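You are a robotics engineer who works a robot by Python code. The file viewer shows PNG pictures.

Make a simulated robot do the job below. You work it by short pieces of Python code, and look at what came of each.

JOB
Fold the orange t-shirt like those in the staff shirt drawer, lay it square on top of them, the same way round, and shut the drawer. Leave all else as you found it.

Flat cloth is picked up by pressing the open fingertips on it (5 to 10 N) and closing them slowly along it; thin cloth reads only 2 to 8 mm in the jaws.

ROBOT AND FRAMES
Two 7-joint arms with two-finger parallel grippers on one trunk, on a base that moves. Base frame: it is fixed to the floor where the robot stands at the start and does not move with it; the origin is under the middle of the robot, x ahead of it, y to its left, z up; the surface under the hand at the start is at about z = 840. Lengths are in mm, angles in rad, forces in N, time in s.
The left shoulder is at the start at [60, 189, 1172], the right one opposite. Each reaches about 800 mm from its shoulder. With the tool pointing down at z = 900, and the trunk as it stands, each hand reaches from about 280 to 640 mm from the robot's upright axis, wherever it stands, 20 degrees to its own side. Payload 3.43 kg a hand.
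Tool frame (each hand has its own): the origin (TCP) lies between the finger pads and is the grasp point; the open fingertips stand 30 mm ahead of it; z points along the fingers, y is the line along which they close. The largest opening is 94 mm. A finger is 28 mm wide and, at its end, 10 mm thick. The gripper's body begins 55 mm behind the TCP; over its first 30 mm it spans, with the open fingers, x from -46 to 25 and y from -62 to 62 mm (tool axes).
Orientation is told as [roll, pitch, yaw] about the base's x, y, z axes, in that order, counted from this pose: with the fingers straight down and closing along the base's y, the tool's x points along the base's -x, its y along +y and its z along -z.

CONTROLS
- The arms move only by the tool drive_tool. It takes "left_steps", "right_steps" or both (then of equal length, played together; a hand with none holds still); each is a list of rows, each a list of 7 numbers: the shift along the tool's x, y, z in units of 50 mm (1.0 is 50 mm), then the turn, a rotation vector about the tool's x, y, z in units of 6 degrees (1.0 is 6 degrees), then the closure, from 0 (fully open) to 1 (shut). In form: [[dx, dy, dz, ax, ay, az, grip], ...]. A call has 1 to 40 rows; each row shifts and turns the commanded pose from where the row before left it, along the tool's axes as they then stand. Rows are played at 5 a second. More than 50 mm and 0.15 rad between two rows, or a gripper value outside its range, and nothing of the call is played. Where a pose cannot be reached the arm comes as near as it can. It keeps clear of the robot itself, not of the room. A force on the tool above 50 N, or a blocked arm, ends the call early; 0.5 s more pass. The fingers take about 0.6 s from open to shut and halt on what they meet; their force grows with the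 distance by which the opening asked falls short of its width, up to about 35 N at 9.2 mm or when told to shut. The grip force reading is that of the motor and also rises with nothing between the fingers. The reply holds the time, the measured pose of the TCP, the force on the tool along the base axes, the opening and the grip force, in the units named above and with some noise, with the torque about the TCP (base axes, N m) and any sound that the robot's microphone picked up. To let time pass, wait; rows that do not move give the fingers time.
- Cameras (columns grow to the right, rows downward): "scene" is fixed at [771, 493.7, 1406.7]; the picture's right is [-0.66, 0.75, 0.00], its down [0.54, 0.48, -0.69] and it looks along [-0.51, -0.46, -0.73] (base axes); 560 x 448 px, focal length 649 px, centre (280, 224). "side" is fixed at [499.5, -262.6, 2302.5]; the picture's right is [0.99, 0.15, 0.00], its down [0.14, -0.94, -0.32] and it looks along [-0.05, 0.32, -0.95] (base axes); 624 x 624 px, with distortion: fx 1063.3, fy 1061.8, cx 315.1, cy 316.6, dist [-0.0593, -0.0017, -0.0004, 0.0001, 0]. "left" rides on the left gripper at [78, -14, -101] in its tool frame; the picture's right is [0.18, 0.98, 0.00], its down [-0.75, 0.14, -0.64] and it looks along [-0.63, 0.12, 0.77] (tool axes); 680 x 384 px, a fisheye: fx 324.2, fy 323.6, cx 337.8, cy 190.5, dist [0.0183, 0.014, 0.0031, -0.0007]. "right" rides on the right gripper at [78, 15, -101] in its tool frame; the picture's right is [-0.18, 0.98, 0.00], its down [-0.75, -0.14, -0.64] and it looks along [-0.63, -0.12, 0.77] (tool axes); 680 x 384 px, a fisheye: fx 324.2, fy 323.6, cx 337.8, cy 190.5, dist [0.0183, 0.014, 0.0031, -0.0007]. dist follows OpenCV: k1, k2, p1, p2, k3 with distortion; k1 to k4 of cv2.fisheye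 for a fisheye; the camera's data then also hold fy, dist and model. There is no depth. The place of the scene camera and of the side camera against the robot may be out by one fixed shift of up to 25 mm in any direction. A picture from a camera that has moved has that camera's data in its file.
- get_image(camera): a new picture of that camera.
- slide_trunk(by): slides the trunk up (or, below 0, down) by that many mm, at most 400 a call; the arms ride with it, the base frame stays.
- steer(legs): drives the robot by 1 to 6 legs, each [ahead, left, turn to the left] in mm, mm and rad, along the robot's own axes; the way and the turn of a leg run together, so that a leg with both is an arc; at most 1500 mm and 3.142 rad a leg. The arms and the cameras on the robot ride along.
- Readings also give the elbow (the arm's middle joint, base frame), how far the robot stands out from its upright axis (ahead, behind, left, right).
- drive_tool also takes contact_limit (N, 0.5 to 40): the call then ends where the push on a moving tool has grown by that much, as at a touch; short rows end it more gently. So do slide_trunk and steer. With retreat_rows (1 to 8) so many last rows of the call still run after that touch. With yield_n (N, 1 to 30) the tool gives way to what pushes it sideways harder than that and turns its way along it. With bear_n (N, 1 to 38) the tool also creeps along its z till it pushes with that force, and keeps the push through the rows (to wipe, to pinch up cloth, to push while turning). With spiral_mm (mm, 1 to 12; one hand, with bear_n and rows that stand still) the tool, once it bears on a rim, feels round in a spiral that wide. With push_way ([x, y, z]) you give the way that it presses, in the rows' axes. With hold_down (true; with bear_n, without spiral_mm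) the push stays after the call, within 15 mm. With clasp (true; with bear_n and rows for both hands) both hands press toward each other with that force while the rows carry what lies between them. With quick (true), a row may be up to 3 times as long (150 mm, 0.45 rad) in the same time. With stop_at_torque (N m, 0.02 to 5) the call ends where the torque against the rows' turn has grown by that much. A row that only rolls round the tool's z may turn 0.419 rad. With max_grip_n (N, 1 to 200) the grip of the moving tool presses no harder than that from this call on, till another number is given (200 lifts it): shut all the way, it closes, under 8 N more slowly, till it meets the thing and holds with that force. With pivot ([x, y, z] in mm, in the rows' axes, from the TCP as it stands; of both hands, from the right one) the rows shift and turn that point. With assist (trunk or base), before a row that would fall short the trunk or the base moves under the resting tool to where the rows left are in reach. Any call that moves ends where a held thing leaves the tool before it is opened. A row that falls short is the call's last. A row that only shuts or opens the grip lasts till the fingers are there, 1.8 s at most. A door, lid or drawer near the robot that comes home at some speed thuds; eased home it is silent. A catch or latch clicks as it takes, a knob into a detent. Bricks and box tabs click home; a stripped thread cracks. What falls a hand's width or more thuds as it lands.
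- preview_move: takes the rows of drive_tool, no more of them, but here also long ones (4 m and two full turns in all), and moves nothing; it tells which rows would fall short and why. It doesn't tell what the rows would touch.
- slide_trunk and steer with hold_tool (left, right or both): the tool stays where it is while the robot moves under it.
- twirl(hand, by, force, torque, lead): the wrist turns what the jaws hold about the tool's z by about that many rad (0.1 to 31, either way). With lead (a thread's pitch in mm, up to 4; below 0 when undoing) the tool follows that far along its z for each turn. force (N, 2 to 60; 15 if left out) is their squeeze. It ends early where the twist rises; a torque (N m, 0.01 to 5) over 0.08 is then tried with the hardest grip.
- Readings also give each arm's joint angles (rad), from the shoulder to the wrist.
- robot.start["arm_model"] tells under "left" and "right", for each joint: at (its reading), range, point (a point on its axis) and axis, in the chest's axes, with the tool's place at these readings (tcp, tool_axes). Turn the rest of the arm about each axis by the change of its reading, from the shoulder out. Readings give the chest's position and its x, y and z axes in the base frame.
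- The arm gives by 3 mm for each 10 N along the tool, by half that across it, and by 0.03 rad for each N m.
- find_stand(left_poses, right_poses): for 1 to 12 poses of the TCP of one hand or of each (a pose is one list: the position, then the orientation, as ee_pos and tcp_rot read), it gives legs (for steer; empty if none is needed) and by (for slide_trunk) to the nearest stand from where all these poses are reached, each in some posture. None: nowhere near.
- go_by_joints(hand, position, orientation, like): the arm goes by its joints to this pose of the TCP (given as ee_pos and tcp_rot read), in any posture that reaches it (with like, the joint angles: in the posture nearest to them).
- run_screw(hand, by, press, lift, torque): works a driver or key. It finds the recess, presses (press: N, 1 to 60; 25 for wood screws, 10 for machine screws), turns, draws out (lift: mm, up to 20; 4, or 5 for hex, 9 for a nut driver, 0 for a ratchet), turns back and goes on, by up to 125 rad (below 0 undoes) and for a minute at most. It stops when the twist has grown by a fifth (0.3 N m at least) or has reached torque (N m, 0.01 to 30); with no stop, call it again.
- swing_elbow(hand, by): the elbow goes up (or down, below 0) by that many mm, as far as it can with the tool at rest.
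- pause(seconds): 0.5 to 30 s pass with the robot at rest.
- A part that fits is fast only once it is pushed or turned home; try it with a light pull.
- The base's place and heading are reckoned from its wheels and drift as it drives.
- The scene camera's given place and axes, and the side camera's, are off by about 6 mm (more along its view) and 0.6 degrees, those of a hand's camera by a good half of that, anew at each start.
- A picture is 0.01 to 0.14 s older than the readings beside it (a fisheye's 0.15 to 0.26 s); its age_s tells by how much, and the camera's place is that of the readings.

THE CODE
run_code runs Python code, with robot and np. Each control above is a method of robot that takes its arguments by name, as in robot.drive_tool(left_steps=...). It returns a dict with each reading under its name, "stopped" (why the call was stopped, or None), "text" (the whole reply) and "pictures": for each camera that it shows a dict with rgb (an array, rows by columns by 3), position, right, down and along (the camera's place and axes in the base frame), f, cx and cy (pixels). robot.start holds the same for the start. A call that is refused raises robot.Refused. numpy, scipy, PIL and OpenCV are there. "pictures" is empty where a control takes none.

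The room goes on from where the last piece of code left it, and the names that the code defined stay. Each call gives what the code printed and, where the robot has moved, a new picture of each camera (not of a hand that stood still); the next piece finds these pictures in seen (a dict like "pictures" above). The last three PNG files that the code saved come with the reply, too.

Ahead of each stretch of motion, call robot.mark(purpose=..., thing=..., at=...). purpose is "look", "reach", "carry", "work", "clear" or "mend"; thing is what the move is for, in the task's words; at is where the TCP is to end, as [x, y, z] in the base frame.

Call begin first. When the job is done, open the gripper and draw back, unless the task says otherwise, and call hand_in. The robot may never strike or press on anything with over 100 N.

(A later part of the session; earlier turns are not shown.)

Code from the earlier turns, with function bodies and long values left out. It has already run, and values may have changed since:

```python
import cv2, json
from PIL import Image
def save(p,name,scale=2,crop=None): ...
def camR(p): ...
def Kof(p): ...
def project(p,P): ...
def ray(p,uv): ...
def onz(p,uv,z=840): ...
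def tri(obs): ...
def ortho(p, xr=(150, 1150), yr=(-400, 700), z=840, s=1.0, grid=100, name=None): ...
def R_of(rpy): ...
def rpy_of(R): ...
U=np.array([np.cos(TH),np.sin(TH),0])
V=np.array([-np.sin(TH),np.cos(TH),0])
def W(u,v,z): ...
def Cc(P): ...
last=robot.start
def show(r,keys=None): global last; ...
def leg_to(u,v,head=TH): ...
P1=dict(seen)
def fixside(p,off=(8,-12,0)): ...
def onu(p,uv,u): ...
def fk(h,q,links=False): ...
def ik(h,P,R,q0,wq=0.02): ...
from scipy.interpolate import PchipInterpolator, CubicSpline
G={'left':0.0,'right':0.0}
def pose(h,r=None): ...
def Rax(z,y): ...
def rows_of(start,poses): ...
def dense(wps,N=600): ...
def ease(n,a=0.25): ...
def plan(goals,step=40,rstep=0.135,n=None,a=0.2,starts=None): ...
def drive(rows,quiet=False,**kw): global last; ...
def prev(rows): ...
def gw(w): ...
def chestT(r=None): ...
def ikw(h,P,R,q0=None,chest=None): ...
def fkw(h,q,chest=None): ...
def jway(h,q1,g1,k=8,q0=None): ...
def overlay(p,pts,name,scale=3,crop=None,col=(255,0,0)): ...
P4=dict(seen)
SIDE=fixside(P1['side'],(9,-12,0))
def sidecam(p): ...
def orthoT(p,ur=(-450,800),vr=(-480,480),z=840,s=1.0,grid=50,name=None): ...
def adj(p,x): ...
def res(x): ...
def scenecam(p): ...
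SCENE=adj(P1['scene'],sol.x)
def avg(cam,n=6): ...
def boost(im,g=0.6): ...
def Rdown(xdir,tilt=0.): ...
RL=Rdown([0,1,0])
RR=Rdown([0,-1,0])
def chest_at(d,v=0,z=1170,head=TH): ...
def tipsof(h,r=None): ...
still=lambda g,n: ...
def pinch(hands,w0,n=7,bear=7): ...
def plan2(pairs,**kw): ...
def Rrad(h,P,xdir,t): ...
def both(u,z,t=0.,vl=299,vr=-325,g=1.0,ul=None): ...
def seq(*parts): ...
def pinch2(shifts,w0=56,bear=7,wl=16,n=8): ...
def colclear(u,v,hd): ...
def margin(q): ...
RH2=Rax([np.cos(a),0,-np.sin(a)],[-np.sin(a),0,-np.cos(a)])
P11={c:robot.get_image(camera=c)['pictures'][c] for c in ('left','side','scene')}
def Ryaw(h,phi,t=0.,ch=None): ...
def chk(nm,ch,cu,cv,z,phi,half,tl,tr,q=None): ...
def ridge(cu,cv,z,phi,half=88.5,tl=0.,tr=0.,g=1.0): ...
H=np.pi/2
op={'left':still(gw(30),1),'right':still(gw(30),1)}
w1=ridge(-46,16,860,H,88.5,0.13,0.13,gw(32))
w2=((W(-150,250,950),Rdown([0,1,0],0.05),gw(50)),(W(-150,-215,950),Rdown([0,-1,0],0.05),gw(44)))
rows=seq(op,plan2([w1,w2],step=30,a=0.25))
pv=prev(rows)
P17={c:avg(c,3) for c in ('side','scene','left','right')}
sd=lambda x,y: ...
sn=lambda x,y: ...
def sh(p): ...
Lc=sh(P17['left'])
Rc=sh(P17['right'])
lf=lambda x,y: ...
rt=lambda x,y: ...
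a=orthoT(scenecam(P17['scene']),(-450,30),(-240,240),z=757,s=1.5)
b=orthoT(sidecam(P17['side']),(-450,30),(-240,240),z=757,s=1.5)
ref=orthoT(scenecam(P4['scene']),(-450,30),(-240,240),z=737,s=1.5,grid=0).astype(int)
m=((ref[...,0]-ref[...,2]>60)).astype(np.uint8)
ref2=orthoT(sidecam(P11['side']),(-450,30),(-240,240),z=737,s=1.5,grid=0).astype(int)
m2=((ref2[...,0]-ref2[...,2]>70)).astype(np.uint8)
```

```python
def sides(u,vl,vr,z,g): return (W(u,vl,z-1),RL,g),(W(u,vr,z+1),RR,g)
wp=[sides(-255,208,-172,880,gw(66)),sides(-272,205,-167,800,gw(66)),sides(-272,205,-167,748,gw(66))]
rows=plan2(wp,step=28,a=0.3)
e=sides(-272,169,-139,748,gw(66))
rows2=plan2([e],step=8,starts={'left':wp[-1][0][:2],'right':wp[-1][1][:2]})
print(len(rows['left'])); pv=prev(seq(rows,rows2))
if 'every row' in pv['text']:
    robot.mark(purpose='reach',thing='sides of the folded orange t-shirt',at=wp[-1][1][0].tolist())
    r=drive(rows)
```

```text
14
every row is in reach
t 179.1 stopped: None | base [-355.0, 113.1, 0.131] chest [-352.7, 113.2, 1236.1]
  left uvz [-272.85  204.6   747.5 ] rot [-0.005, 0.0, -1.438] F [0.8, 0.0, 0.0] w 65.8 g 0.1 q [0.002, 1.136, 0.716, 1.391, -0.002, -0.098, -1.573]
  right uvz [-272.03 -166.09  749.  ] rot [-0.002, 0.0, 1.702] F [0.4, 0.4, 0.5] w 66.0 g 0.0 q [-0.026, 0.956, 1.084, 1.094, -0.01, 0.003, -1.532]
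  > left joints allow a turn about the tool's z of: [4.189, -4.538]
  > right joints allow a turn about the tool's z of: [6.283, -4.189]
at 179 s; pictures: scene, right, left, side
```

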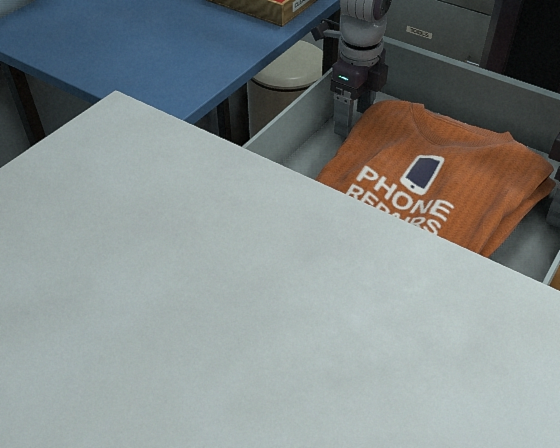

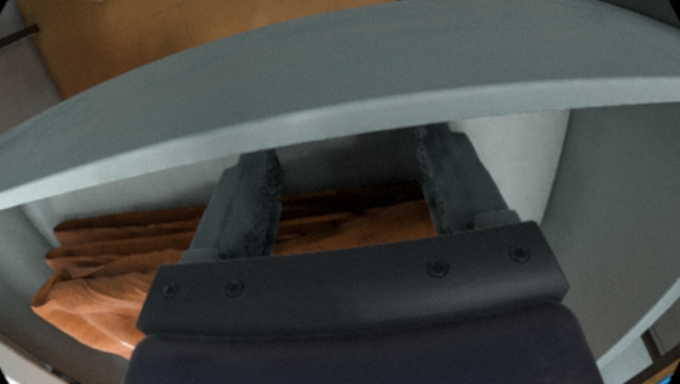

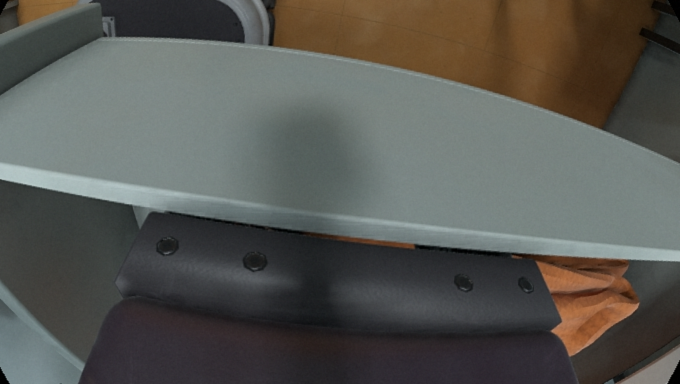

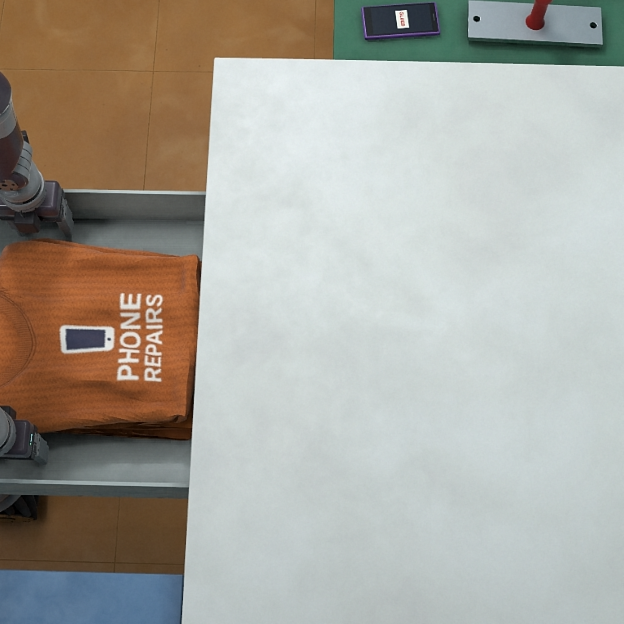

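```python
P18=dict(seen)
T=tipsof('left')+tipsof('right')
overlay(sidecam(P18['side']),T,'a.png',9,(0,190,130,280))
overlay(sidecam(P18['side']),T,'b.png',9,(0,400,130,490))
print('lower shirt -v edge',Cc(onz(SIDE,[(10,429),(50,431.5)],712)),'top shirt +v edge',Cc(onz(SIDE,[(25,256),(70,257.5)],733)))
print(Cc(onz(P18['right'],[(300,195),(400,183)],706)))
```

```text
lower shirt -v edge [[-295.64 -132.8   712.  ]
 [-233.44 -135.13  712.  ]] top shirt +v edge [[-297.26  144.9   733.  ]
 [-224.59  143.77  733.  ]]
[[-241.57 -125.12  706.  ]
 [-300.22 -123.55  706.  ]]
at 179 s; pictures: a.png, b.png
```

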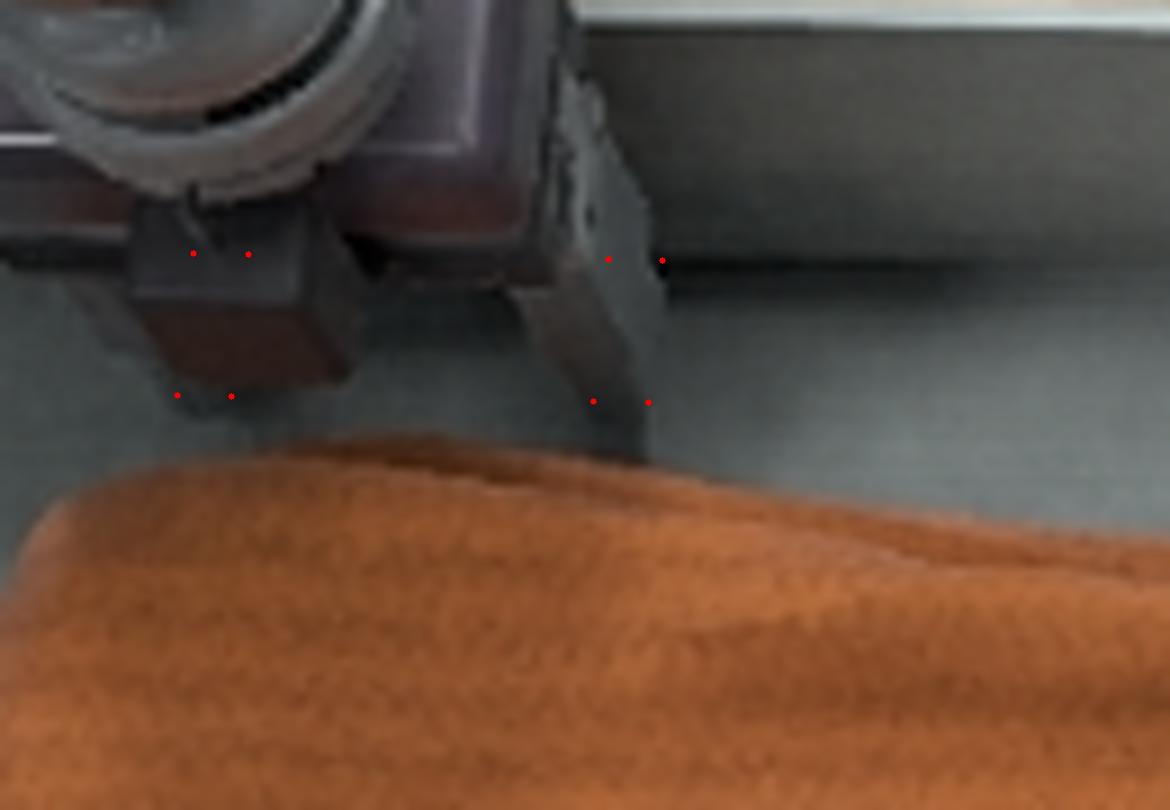

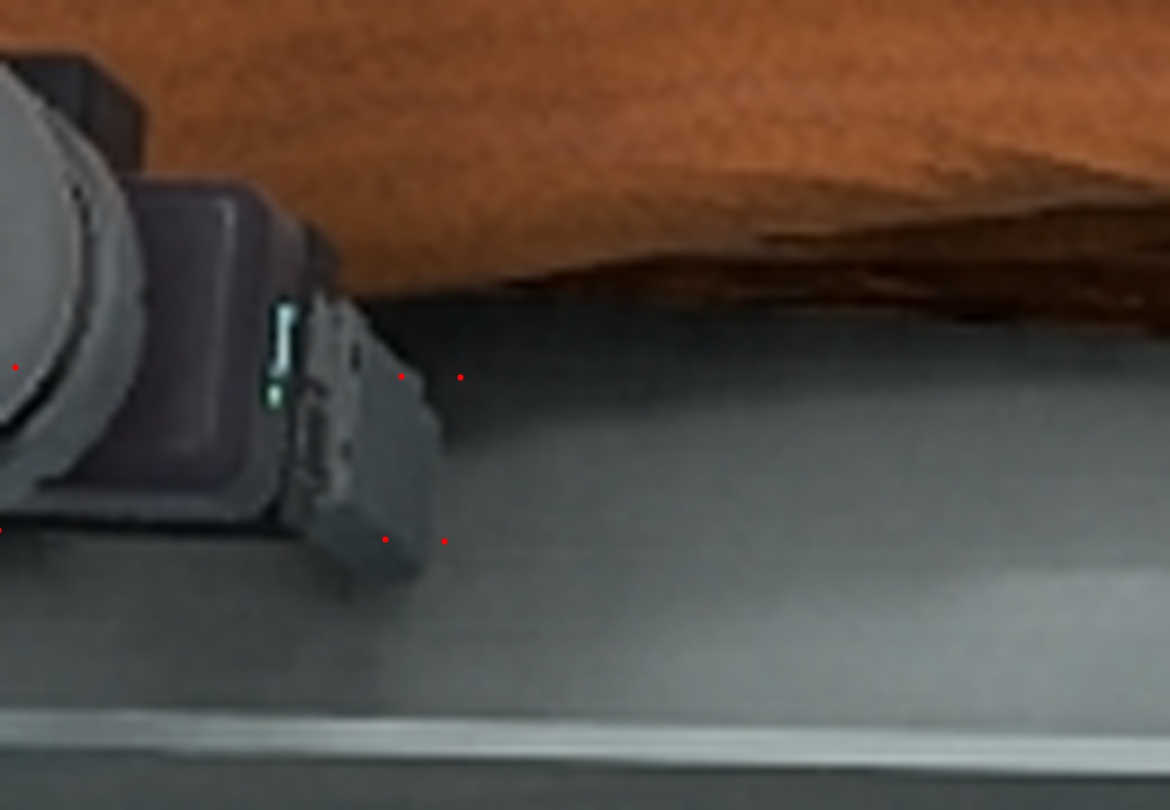

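```python
e=sides(-272,170,-140,748,gw(66))
robot.mark(purpose='work',thing='folded orange t-shirt, square it on the stack',at=e[1][0].tolist())
r=drive(plan2([e],n=8,a=0.2),contact_limit=4)
```

```text
t 181.2 stopped: None | base [-355.0, 113.1, 0.131] chest [-352.6, 113.2, 1233.8]
  left uvz [-272.29  170.04  746.9 ] rot [-0.005, 0.0, -1.438] F [-0.1, 0.3, 0.0] w 65.8 g 0.0 q [-0.113, 1.133, 0.714, 1.389, 0.002, -0.089, -1.459]
  right uvz [-272.69 -140.08  748.9 ] rot [0.0, 0.0, 1.702] F [0.0, 0.0, 0.7] w 66.0 g 0.0 q [-0.115, 0.908, 1.178, 1.009, 0.002, 0.044, -1.456]
  > left joints allow a turn about the tool's z of: [4.363, -4.363]
  > right joints allow a turn about the tool's z of: [4.363, -4.363]
at 181 s; pictures: scene, right, left, side
```

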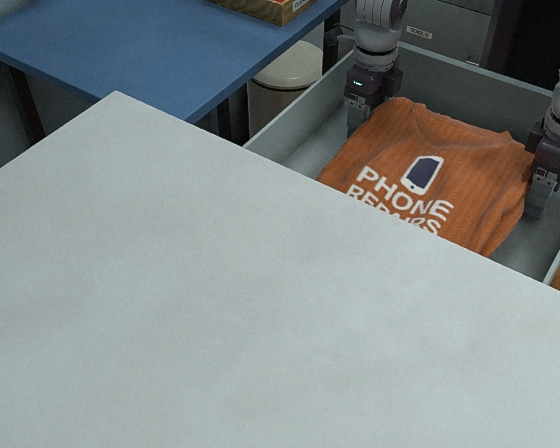

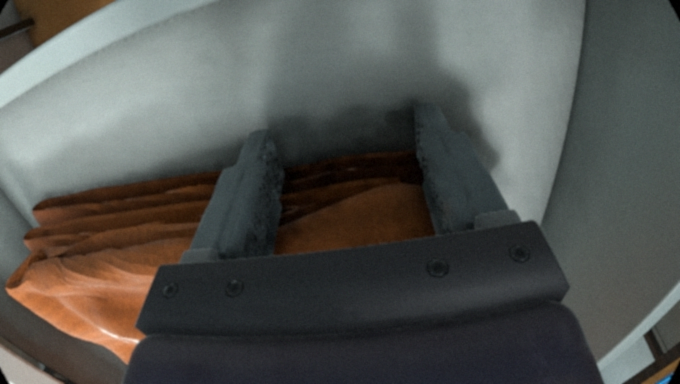

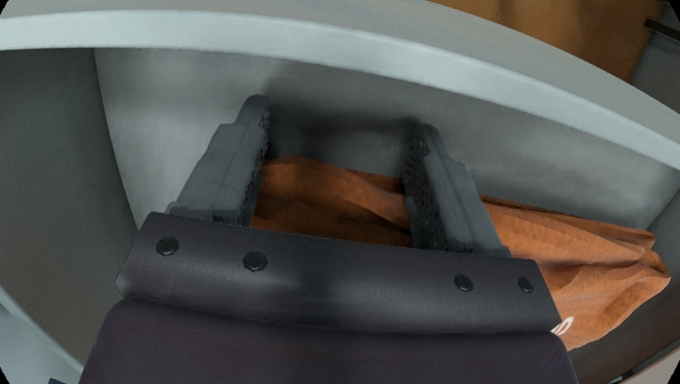

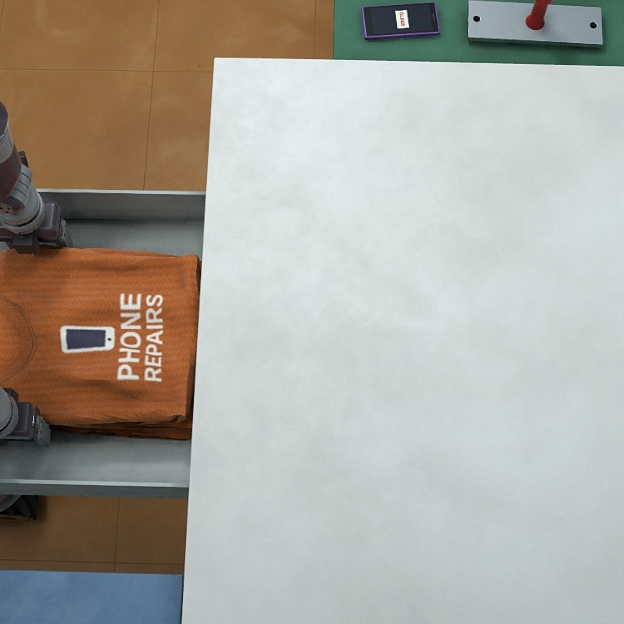

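```python
wp=[sides(-272,198,-164,754,gw(66)),sides(-268,204,-170,830,gw(66)),((W(-230,270,950),RL,gw(80)),(W(-230,-235,950),RR,gw(44)))]
rows=plan2(wp,step=28,a=0.3); pv=prev(rows)
if 'every row' in pv['text']:
    robot.mark(purpose='clear',thing='folded orange t-shirt',at=wp[-1][1][0].tolist())
    r=drive(rows)
    P19={c:avg(c,2) for c in ('side','scene','left','right')}
    a=orthoT(scenecam(P19['scene']),(-450,30),(-240,240),z=757,s=1.5)
    b=orthoT(sidecam(P19['side']),(-450,30),(-240,240),z=757,s=1.5)
    for im,mm in ((a,m),(b,m2)):
        cs,_=cv2.findContours(mm,cv2.RETR_EXTERNAL,cv2.CHAIN_APPROX_NONE); cv2.drawContours(im,[max(cs,key=cv2.contourArea)],-1,(0,255,0),1)
    Image.fromarray(np.hstack([a,b])).save('a.png')
    save(boost(P19['scene']['rgb'],0.7),'b.png',5,(300,80,560,270))
    a=cv2.resize(boost(P19['left']['rgb'],0.75)[60:260,150:510],None,fx=3.5,fy=3.5,interpolation=cv2.INTER_CUBIC)
    b=cv2.resize(boost(P19['right']['rgb'],0.75)[70:270,150:510],None,fx=3.5,fy=3.5,interpolation=cv2.INTER_CUBIC)
    Image.fromarray(np.vstack([a,b])).save('c.png')
```

```text
every row is in reach
t 184.4 stopped: None | base [-355.0, 113.1, 0.131] chest [-353.1, 113.2, 1233.8]
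  left uvz [-230.32  270.48  950.1 ] rot [0.006, -0.003, -1.447] F [-0.5, 0.0, -0.2] w 79.8 g 0.1 q [0.199, 0.557, 0.546, 1.792, 0.021, 0.241, -1.799]
  right uvz [-230.21 -234.74  949.9 ] rot [-0.005, -0.002, 1.695] F [-0.2, 0.1, 0.0] w 43.7 g 0.1 q [0.182, 0.267, 1.049, 1.44, 0.009, 0.379, -1.752]
  > left joints allow a turn about the tool's z of: [1.222, -4.887]
  > right joints allow a turn about the tool's z of: [4.712, -1.222]
at 184 s; pictures: scene, right, left, side, a.png, b.png, c.png
```

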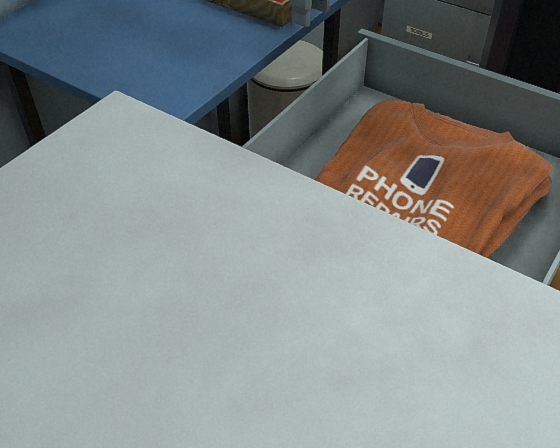

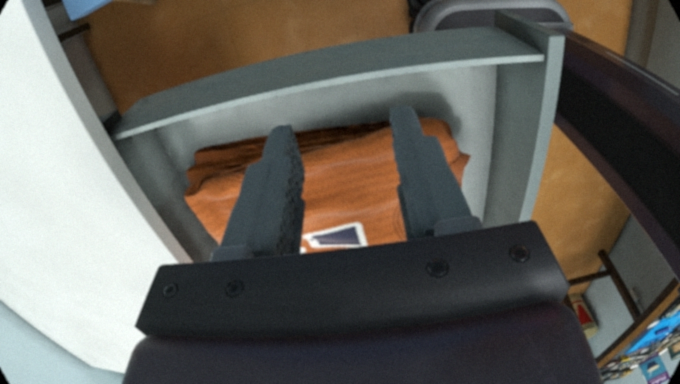

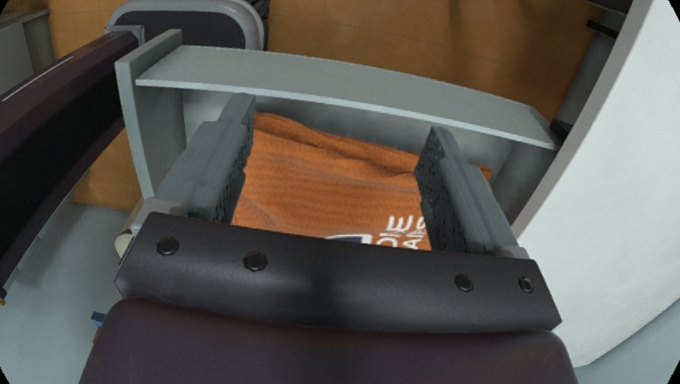

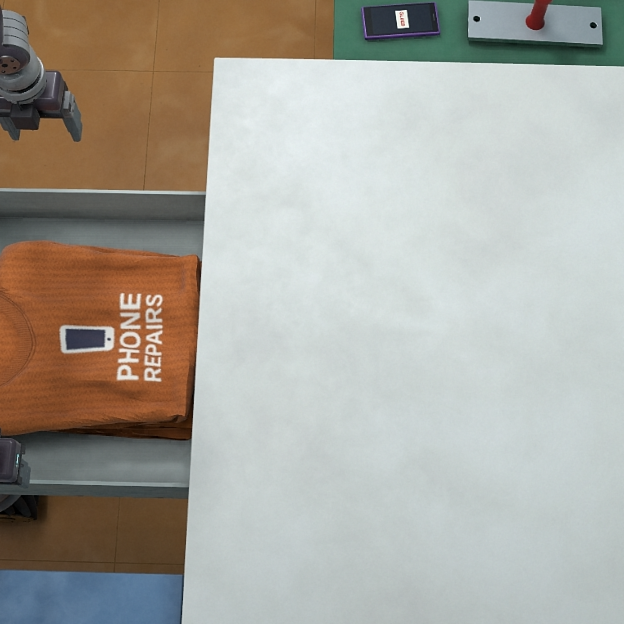

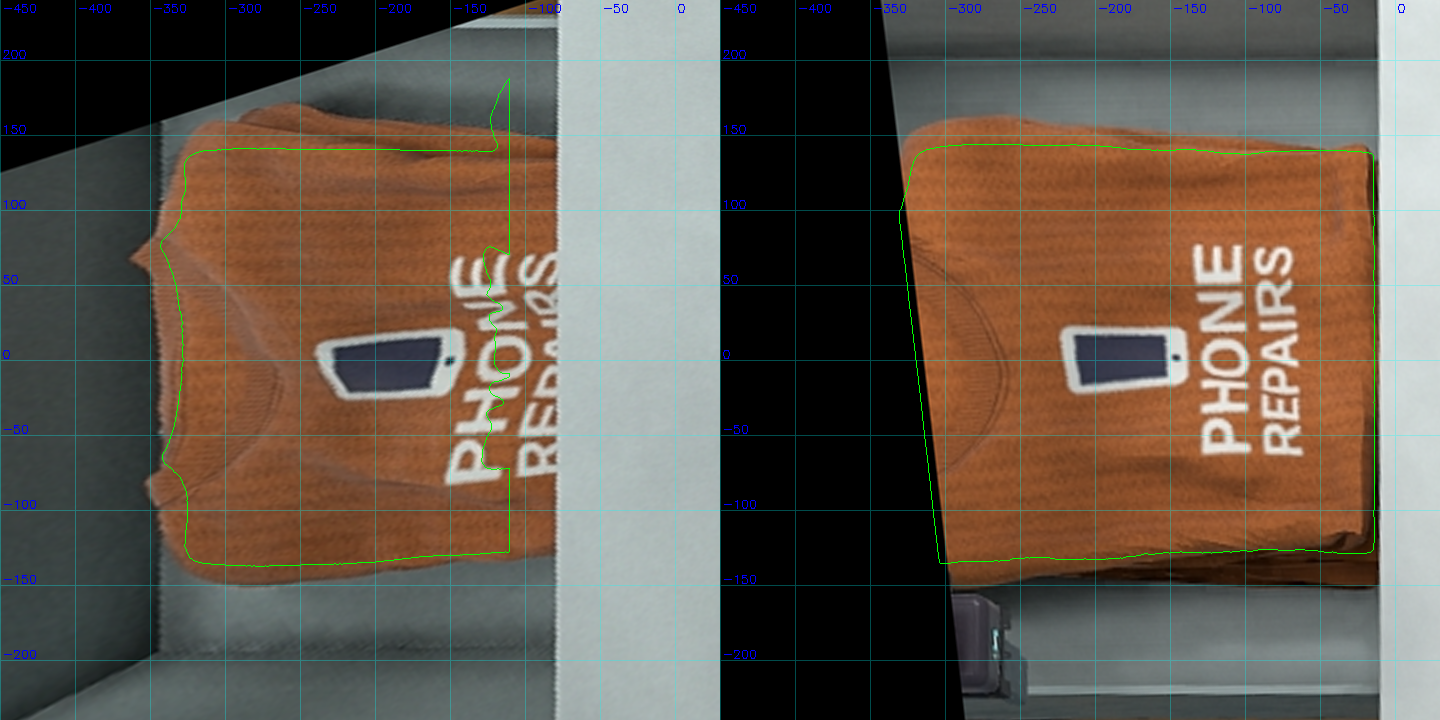

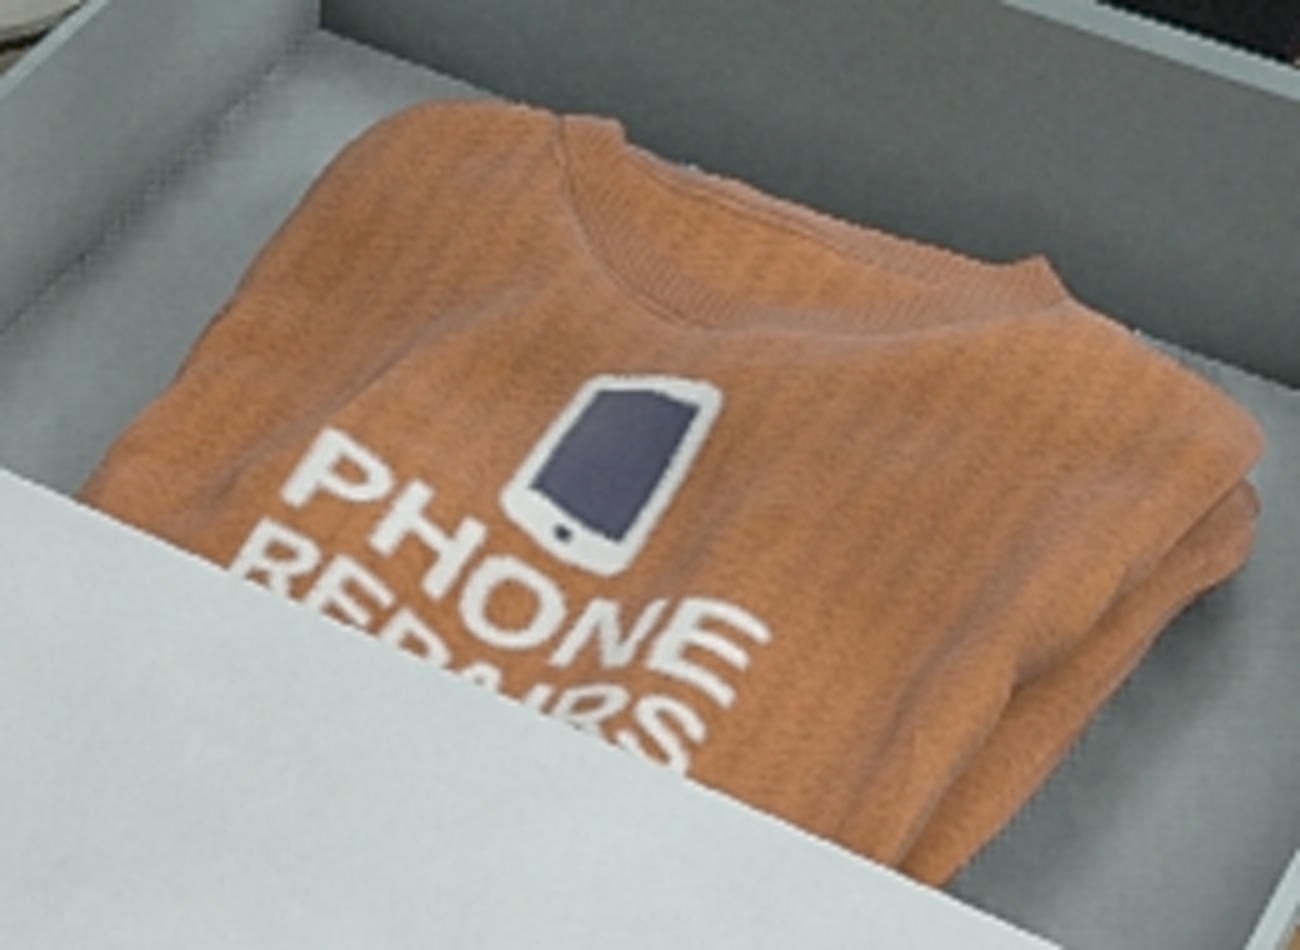

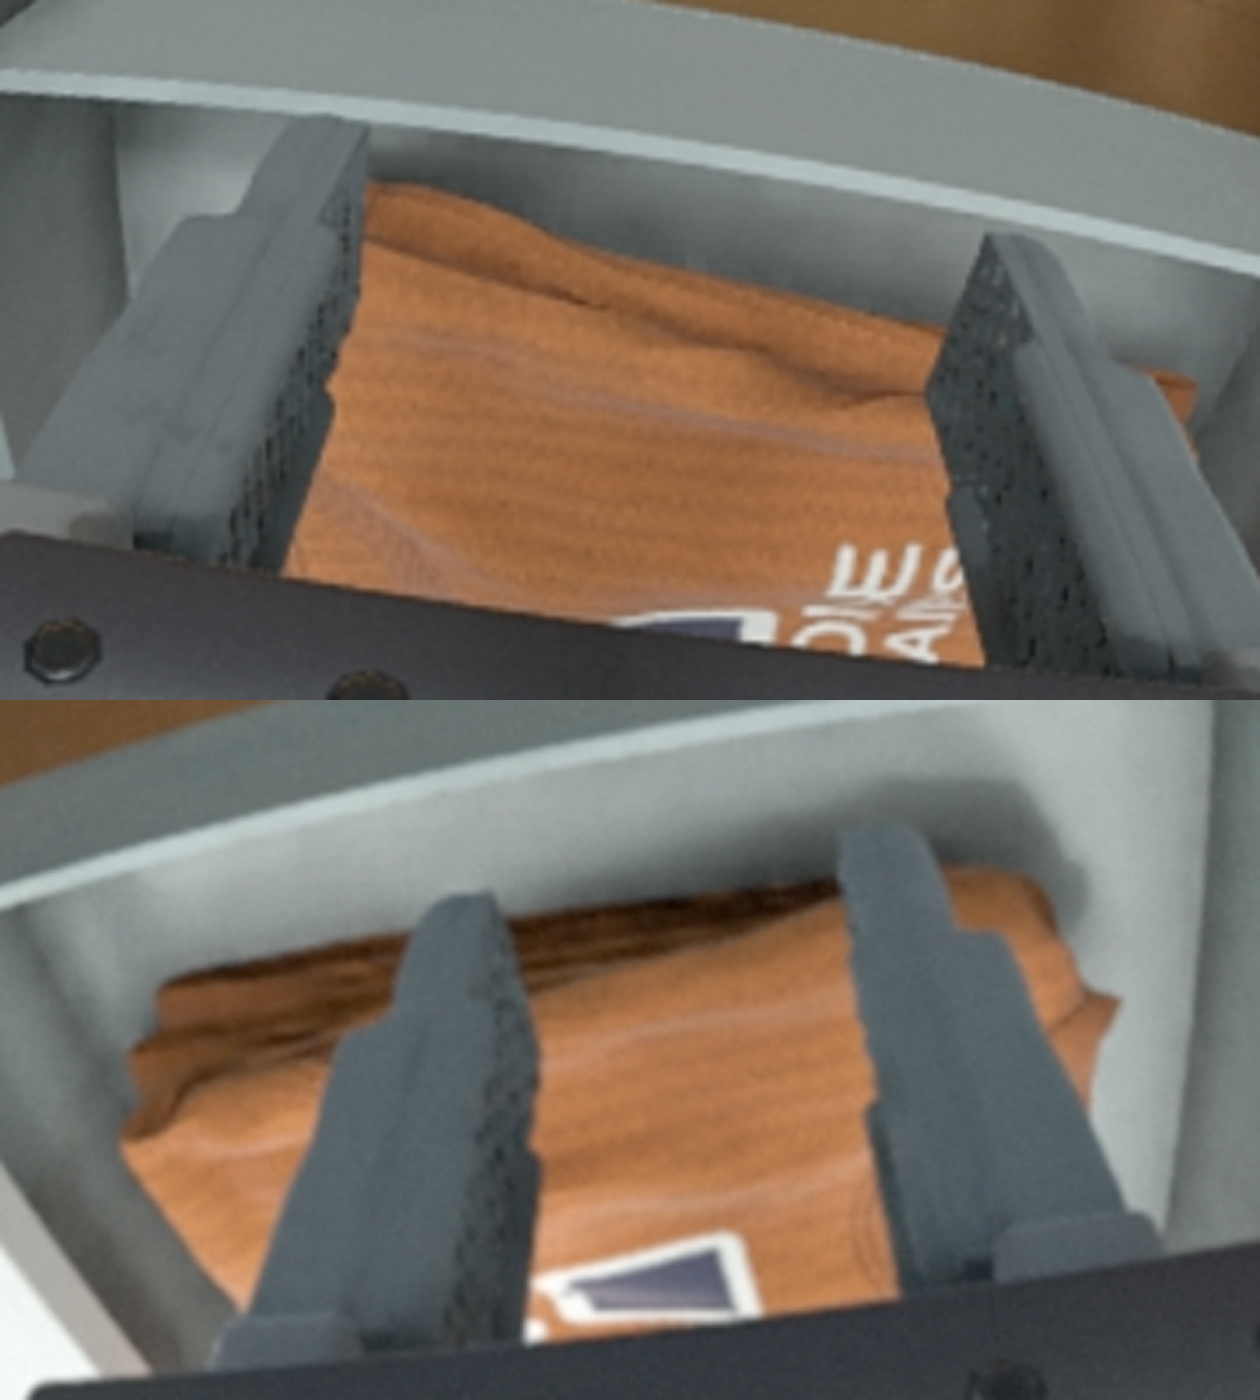

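```python
robot.mark(purpose='reach',thing='staff shirt drawer handle',at=W(-469,0,757).tolist())
r=robot.steer(legs=[[-262,0,0]]); show(r); print(Cc(last['chest position']))
Pg=W(-469,0,757); Pp=Pg-RH2[:,2]*50
q1,e1,e2=ikw('right',Pp,RH2,np.array([-0.85,1.1,0.9,1.4,0.8,-1.25,-1.35])); print(q1,e1,e2)
q0=np.array(last['right_joint angles'])
Pm=W(-545,-95,885)
qm,e,_=ikw('right',Pm,Rrad('right',Pm,[0,-1,0],0.3),(q0+q1)/2); print(qm,e)
qs=PchipInterpolator([0,0.5,1],[q0,qm,q1])(np.linspace(0,1,11)[1:])
wpR=[(*fkw('right',q),gw(44-4*(i+1)/10)) for i,q in enumerate(qs)]; wpR[-1]=(Pp,RH2,gw(40))
for p,r_,g in wpR: print(Cc(p),'tip',Cc(p+r_[:,2]*30),'cam',Cc(p+r_@np.array([78,15,-101])))
rows=plan({'right':wpR})
rr=rows['right']+[[0,0,1.0,0,0,0,1]]+[[*map(float,RH2.T@(U*30)/50),0,0,0,1] for i in range(7)]
print(len(rows['right'])); pv=prev({'right':rr})
```

```text
t 186.9 stopped: None | base [-619.5, 74.8, 0.132] chest [-617.8, 77.3, 1233.8]
  left uvz [-498.79  270.92  949.8 ] rot [0.005, -0.004, -1.442] F [0.2, -0.5, 0.0] w 79.8 g 0.0 q [0.197, 0.559, 0.546, 1.791, 0.017, 0.241, -1.796]
  right uvz [-496.52 -233.16  949.7 ] rot [0.0, 0.004, 1.702] F [0.0, 0.1, 0.4] w 43.7 g 0.1 q [0.176, 0.269, 1.049, 1.44, -0.009, 0.382, -1.731]
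[-891.65   12.1  1233.8 ]
[-0.89  1.32  0.86  1.23  0.8  -1.23 -1.35] 6.689594565444786e-05 2.686934209199137e-07
[-0.27  0.47  1.02  1.76  0.   -0.41 -1.29] 0.0001265456991148947
[-522.65 -205.29  932.17] tip [-522.05 -205.39  902.18] cam [-543.94 -282.02 1033.02]
[-538.83 -179.15  917.25] tip [-536.99 -179.16  887.31] cam [-567.12 -255.39 1016.74]
[-546.81 -153.31  904.54] tip [-543.15 -152.98  874.77] cam [-581.73 -230.49 1001.15]
[-548.13 -125.81  893.72] tip [-542.18 -124.71  864.34] cam [-588.14 -206.09  985.73]
[-545.02  -94.99  885.01] tip [-536.5   -92.55  856.35] cam [-587.17 -180.76  970.89]
[-537.67  -63.15  873.43] tip [-526.34  -59.38  845.91] cam [-583.16 -153.72  952.41]
[-525.94  -35.57  854.37] tip [-511.33  -31.44  828.5 ] cam [-580.52 -127.21  926.02]
[-514.06  -14.78  830.06] tip [-495.65  -11.36  806.62] cam [-581.72 -103.94  893.18]
[-507.82   -2.62  804.43] tip [-485.43   -0.75  784.56] cam [-589.91  -86.65  856.5 ]
[-512.3    0.   782. ] tip [-486.32   -0.    767.  ] cam [-607.27  -78.    819.51]
13
every row is in reach
at 187 s; pictures: scene, right, left, side
```

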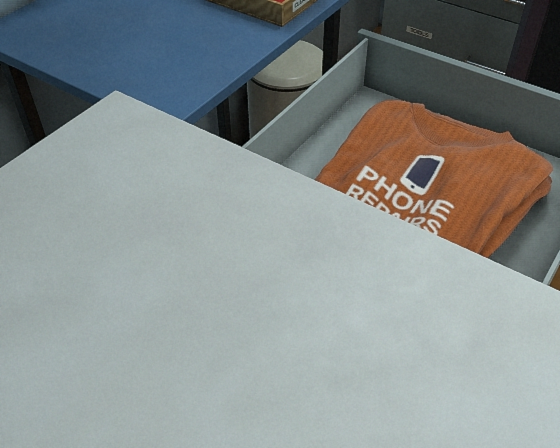

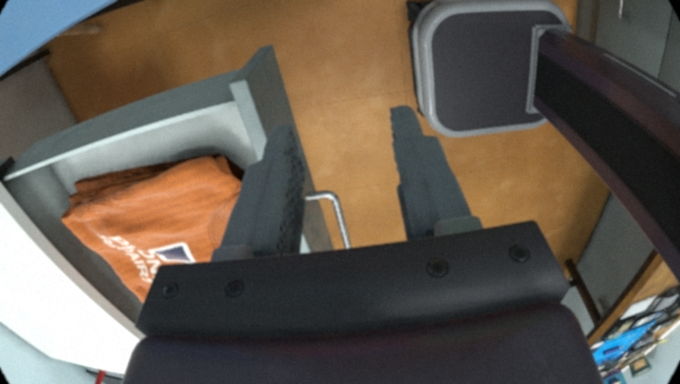

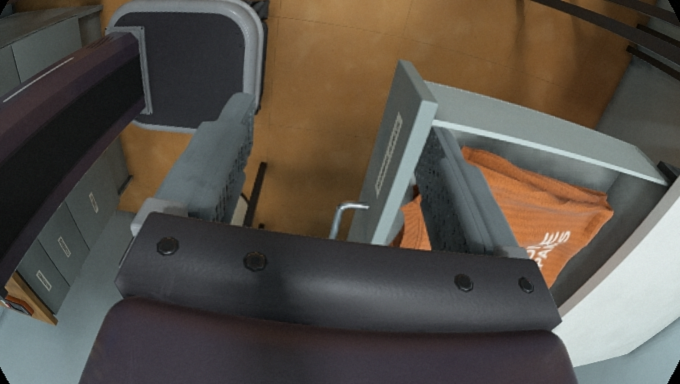

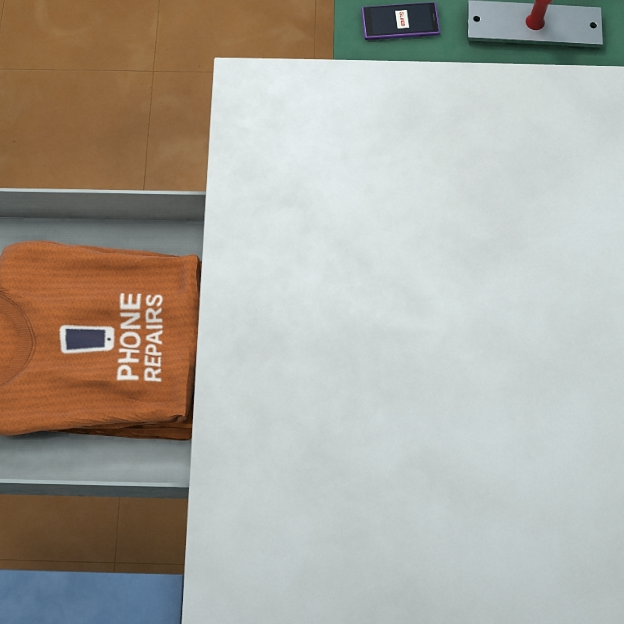

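```python
P20=dict(seen)
print('bar',Cc(onz(P20['right'],[(333,196),(345,235)],751)),Cc(onz(P20['left'],[(340,207),(333,232)],751)))
for nm,obs in [('fold -v',[(sh(P20['right']),(63,217)),(SIDE,(186,415))]),('fold +v',[(sh(P20['left']),(613,212)),(SIDE,(197,256))])]:
    Xp,e=tri(obs); print(nm,Cc(Xp),e)
r=drive(rows)
Pn=robot.get_image(camera='right')['pictures']['right']
overlay(Pn,tipsof('right')+[W(-458,v+9,751) for v in range(-66,73,23)],'a.png',3,(200,0,560,260))
```

```text
bar [[-457.23  -56.82  751.  ]
 [-459.79   15.4   751.  ]] [[-457.32   73.96  751.  ]
 [-457.86   26.3   751.  ]]
fold -v [ -19.7  -115.2   767.48] [2.2, 2.2]
fold +v [-17.98 137.81 763.66] [0.4, 0.4]
t 190.6 stopped: None | base [-619.4, 74.8, 0.132] chest [-617.9, 78.5, 1240.2]
  left uvz [-498.89  271.74  949.5 ] rot [0.005, -0.004, -1.442] F [-0.1, -0.3, -0.2] w 79.8 g 0.1 q [0.197, 0.597, 0.511, 1.808, 0.017, 0.22, -1.794]
  right uvz [-511.94    0.86  781.9 ] rot [-1.044, 0.0, 1.698] F [0.2, 0.7, 0.4] w 40.7 g 0.0 q [-0.887, 1.316, 0.906, 1.168, 0.806, -1.21, -1.363]
  > right joints allow a turn about the tool's z of: [0.349, -1.745]
at 191 s; pictures: scene, right, side, a.png
```

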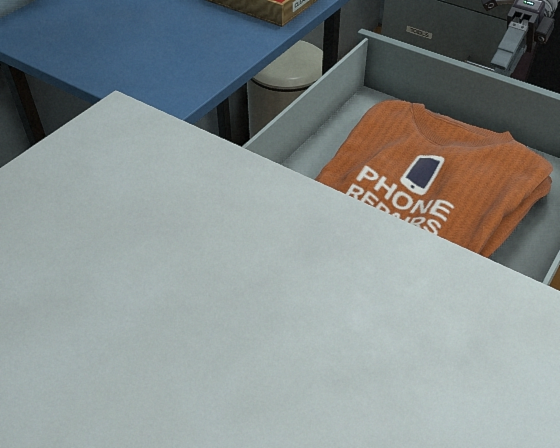

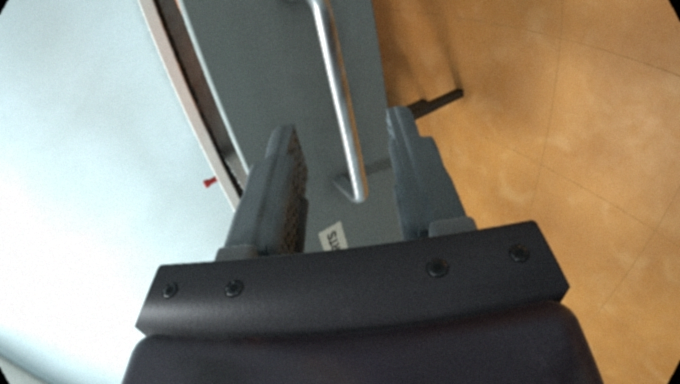

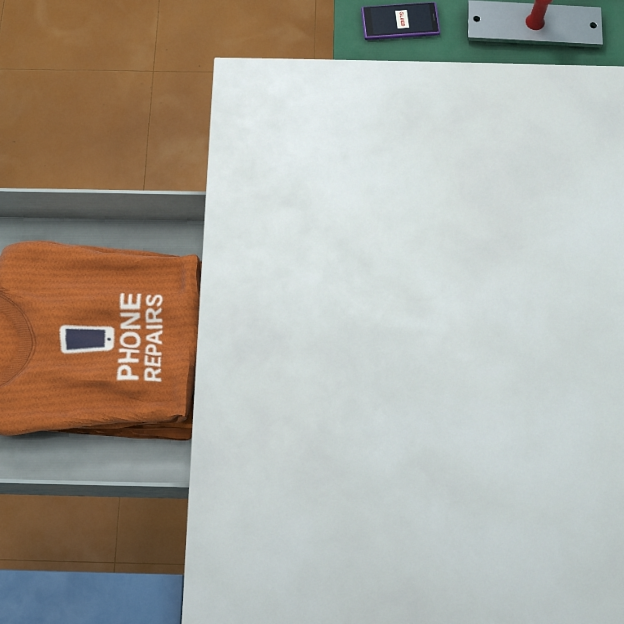

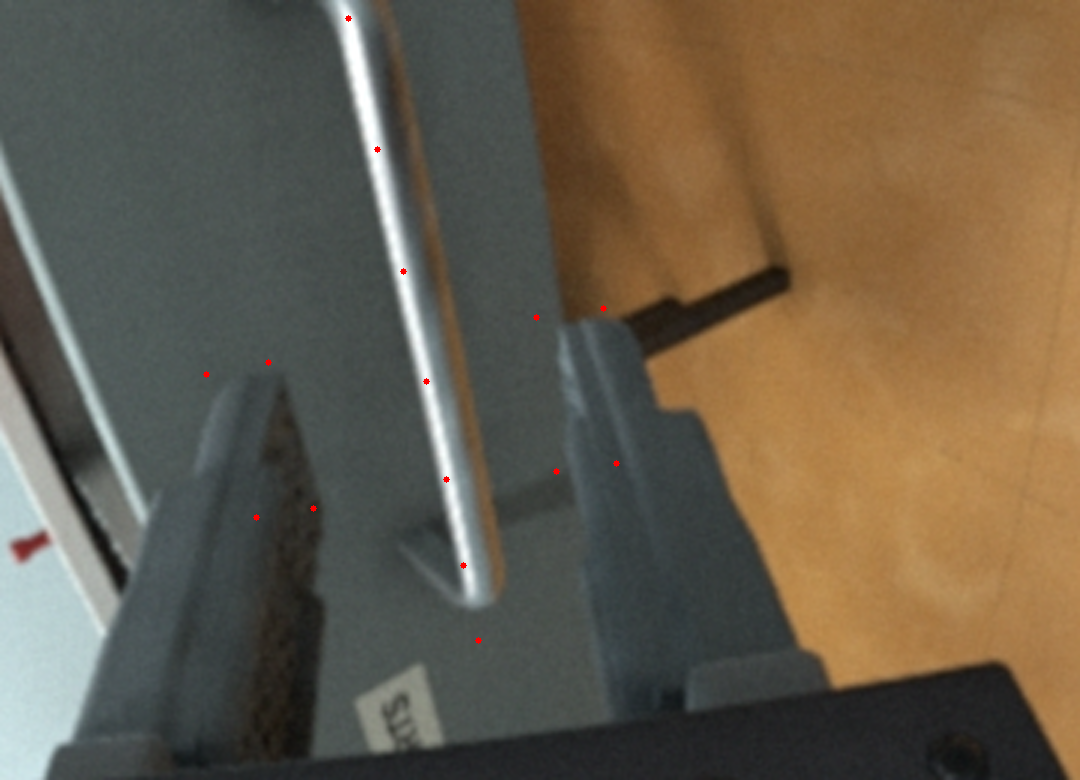

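```python
Pg=W(-469,0,757)
rows=plan({'right':[(Pg,RH2,gw(40))]},step=18)
rows['right']+=[[0,0,0,0,0,0,1.0]]
r=drive(rows)
if not r['stopped'] and r['right_width']>6:
    robot.mark(purpose='work',thing='staff shirt drawer',at=W(-45,0,757).tolist())
    r=robot.steer(legs=[[280,0,0]]); show(r)
```

```text
t 192.2 stopped: None | base [-619.4, 74.8, 0.132] chest [-617.8, 78.3, 1240.2]
  left uvz [-498.89  271.74  949.5 ] rot [0.005, -0.004, -1.442] F [0.1, -0.2, 0.1] w 79.8 g 0.1 q [0.197, 0.597, 0.511, 1.808, 0.019, 0.218, -1.796]
  right uvz [-468.01   -0.2   759.2 ] rot [-1.053, 0.005, 1.702] F [1.5, 0.1, 3.9] w 9.7 g 34.6 q [-0.752, 1.442, 0.812, 1.033, 0.714, -1.161, -1.468]
  > right joints allow a turn about the tool's z of: [2.793, -1.571]
t 202.3 stopped: None | base [-335.3, 116.0, 0.143] chest [-337.6, 115.9, 1240.1]
  left uvz [-215.73  273.32  949.8 ] rot [0.005, -0.004, -1.442] F [0.0, -0.1, 0.1] w 79.8 g 0.0 q [0.197, 0.599, 0.51, 1.806, 0.017, 0.222, -1.796]
  right uvz [-190.8     0.65  759.  ] rot [-1.044, 0.009, 1.705] F [-12.7, -1.4, 4.6] w 9.7 g 34.7 q [-0.763, 1.433, 0.82, 1.045, 0.717, -1.161, -1.459]
at 202 s; pictures: scene, right, left, side
```

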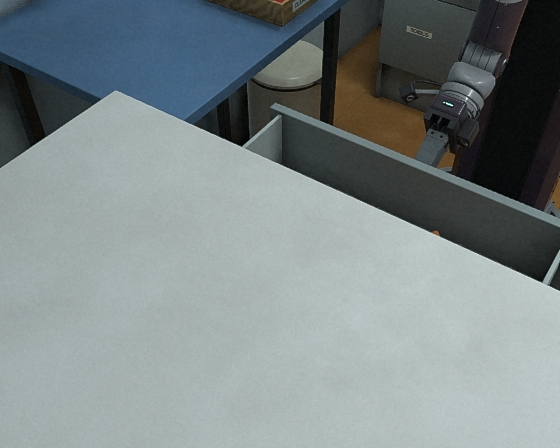

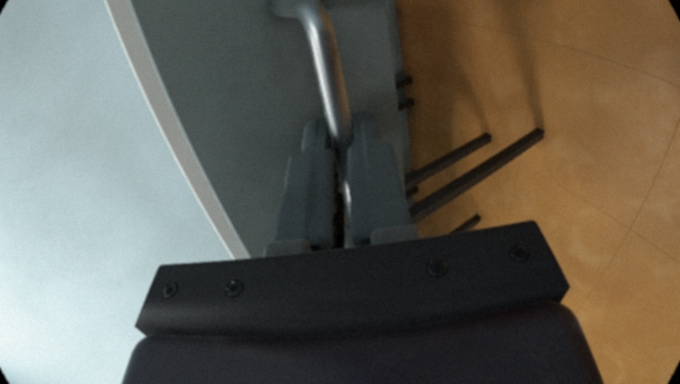

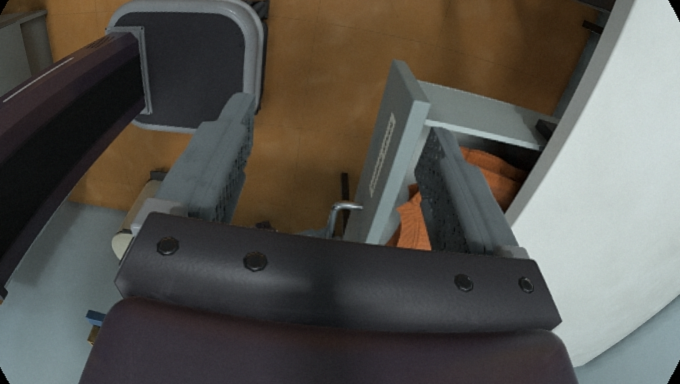

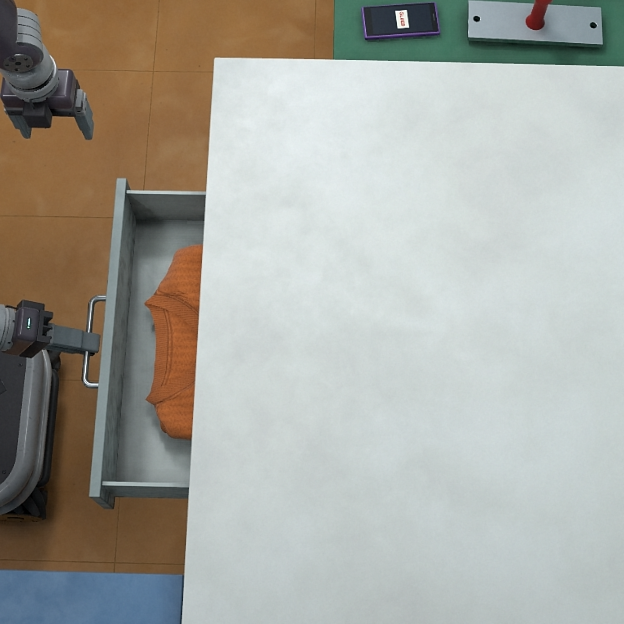

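```python
P,R=pose('right'); c=Cc(P)
r=drive(plan({'right':[(W(-50,c[1],758),R,1.0)]},step=22,a=0.45),yield_n=8)
if not r['stopped']:
    P,R=pose('right'); n=int(np.ceil((-36-Cc(P)[0])/1.6))
    r=drive({'right':[[*map(float,R.T@(U*1.6)/50),0,0,0,1.0] for i in range(n)]},contact_limit=8)
Sn=avg('side',3)
a=cv2.resize(Sn['rgb'][270:420,130:230],None,fx=6,fy=6,interpolation=cv2.INTER_CUBIC)
b=cv2.resize(P1['side']['rgb'][270:420,130:230],None,fx=6,fy=6,interpolation=cv2.INTER_CUBIC)
Image.fromarray(np.hstack([a,b])).save('a.png')
```

```text
t 204.7 stopped: None | base [-335.6, 116.0, 0.143] chest [-338.7, 116.3, 1239.9]
  left uvz [-216.31  273.5   949.9 ] rot [0.007, -0.003, -1.442] F [-0.3, 0.0, 0.1] w 79.8 g 0.0 q [0.197, 0.599, 0.511, 1.806, 0.017, 0.22, -1.794]
  right uvz [-55.94   2.52 758.4 ] rot [-1.04, 0.009, 1.71] F [-14.9, 4.1, 6.0] w 9.7 g 35.8 q [-0.497, 1.6, 0.539, 0.805, 0.572, -0.869, -1.702]
  > right joints allow a turn about the tool's z of: [4.887, -1.222]
t 207.3 stopped: stopped in row 11 (right hand): the force on the tool changed by as much as was asked; the commanded pose now lies on the row's line, as far along as the tool got | base [-335.3, 115.9, 0.143] chest [-337.7, 116.1, 1240.0]
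  left uvz [-215.86  273.14  950.1 ] rot [0.007, -0.003, -1.442] F [-0.3, 0.0, 0.3] w 79.8 g 0.1 q [0.197, 0.597, 0.511, 1.808, 0.019, 0.22, -1.796]
  right uvz [-45.34   2.65 758.3 ] rot [-1.037, 0.007, 1.713] F [-4.3, 2.0, 2.2] w 9.7 g 35.5 q [-0.483, 1.62, 0.511, 0.782, 0.571, -0.84, -1.719]
  > right joints allow a turn about the tool's z of: [4.887, -1.222]
  > heard: thud
  > stopped in row 11 (right hand): the force on the tool changed by as much as was asked; the commanded pose now lies on the row's line, as far along as the tool got
at 207 s; pictures: scene, right, side, a.png
```

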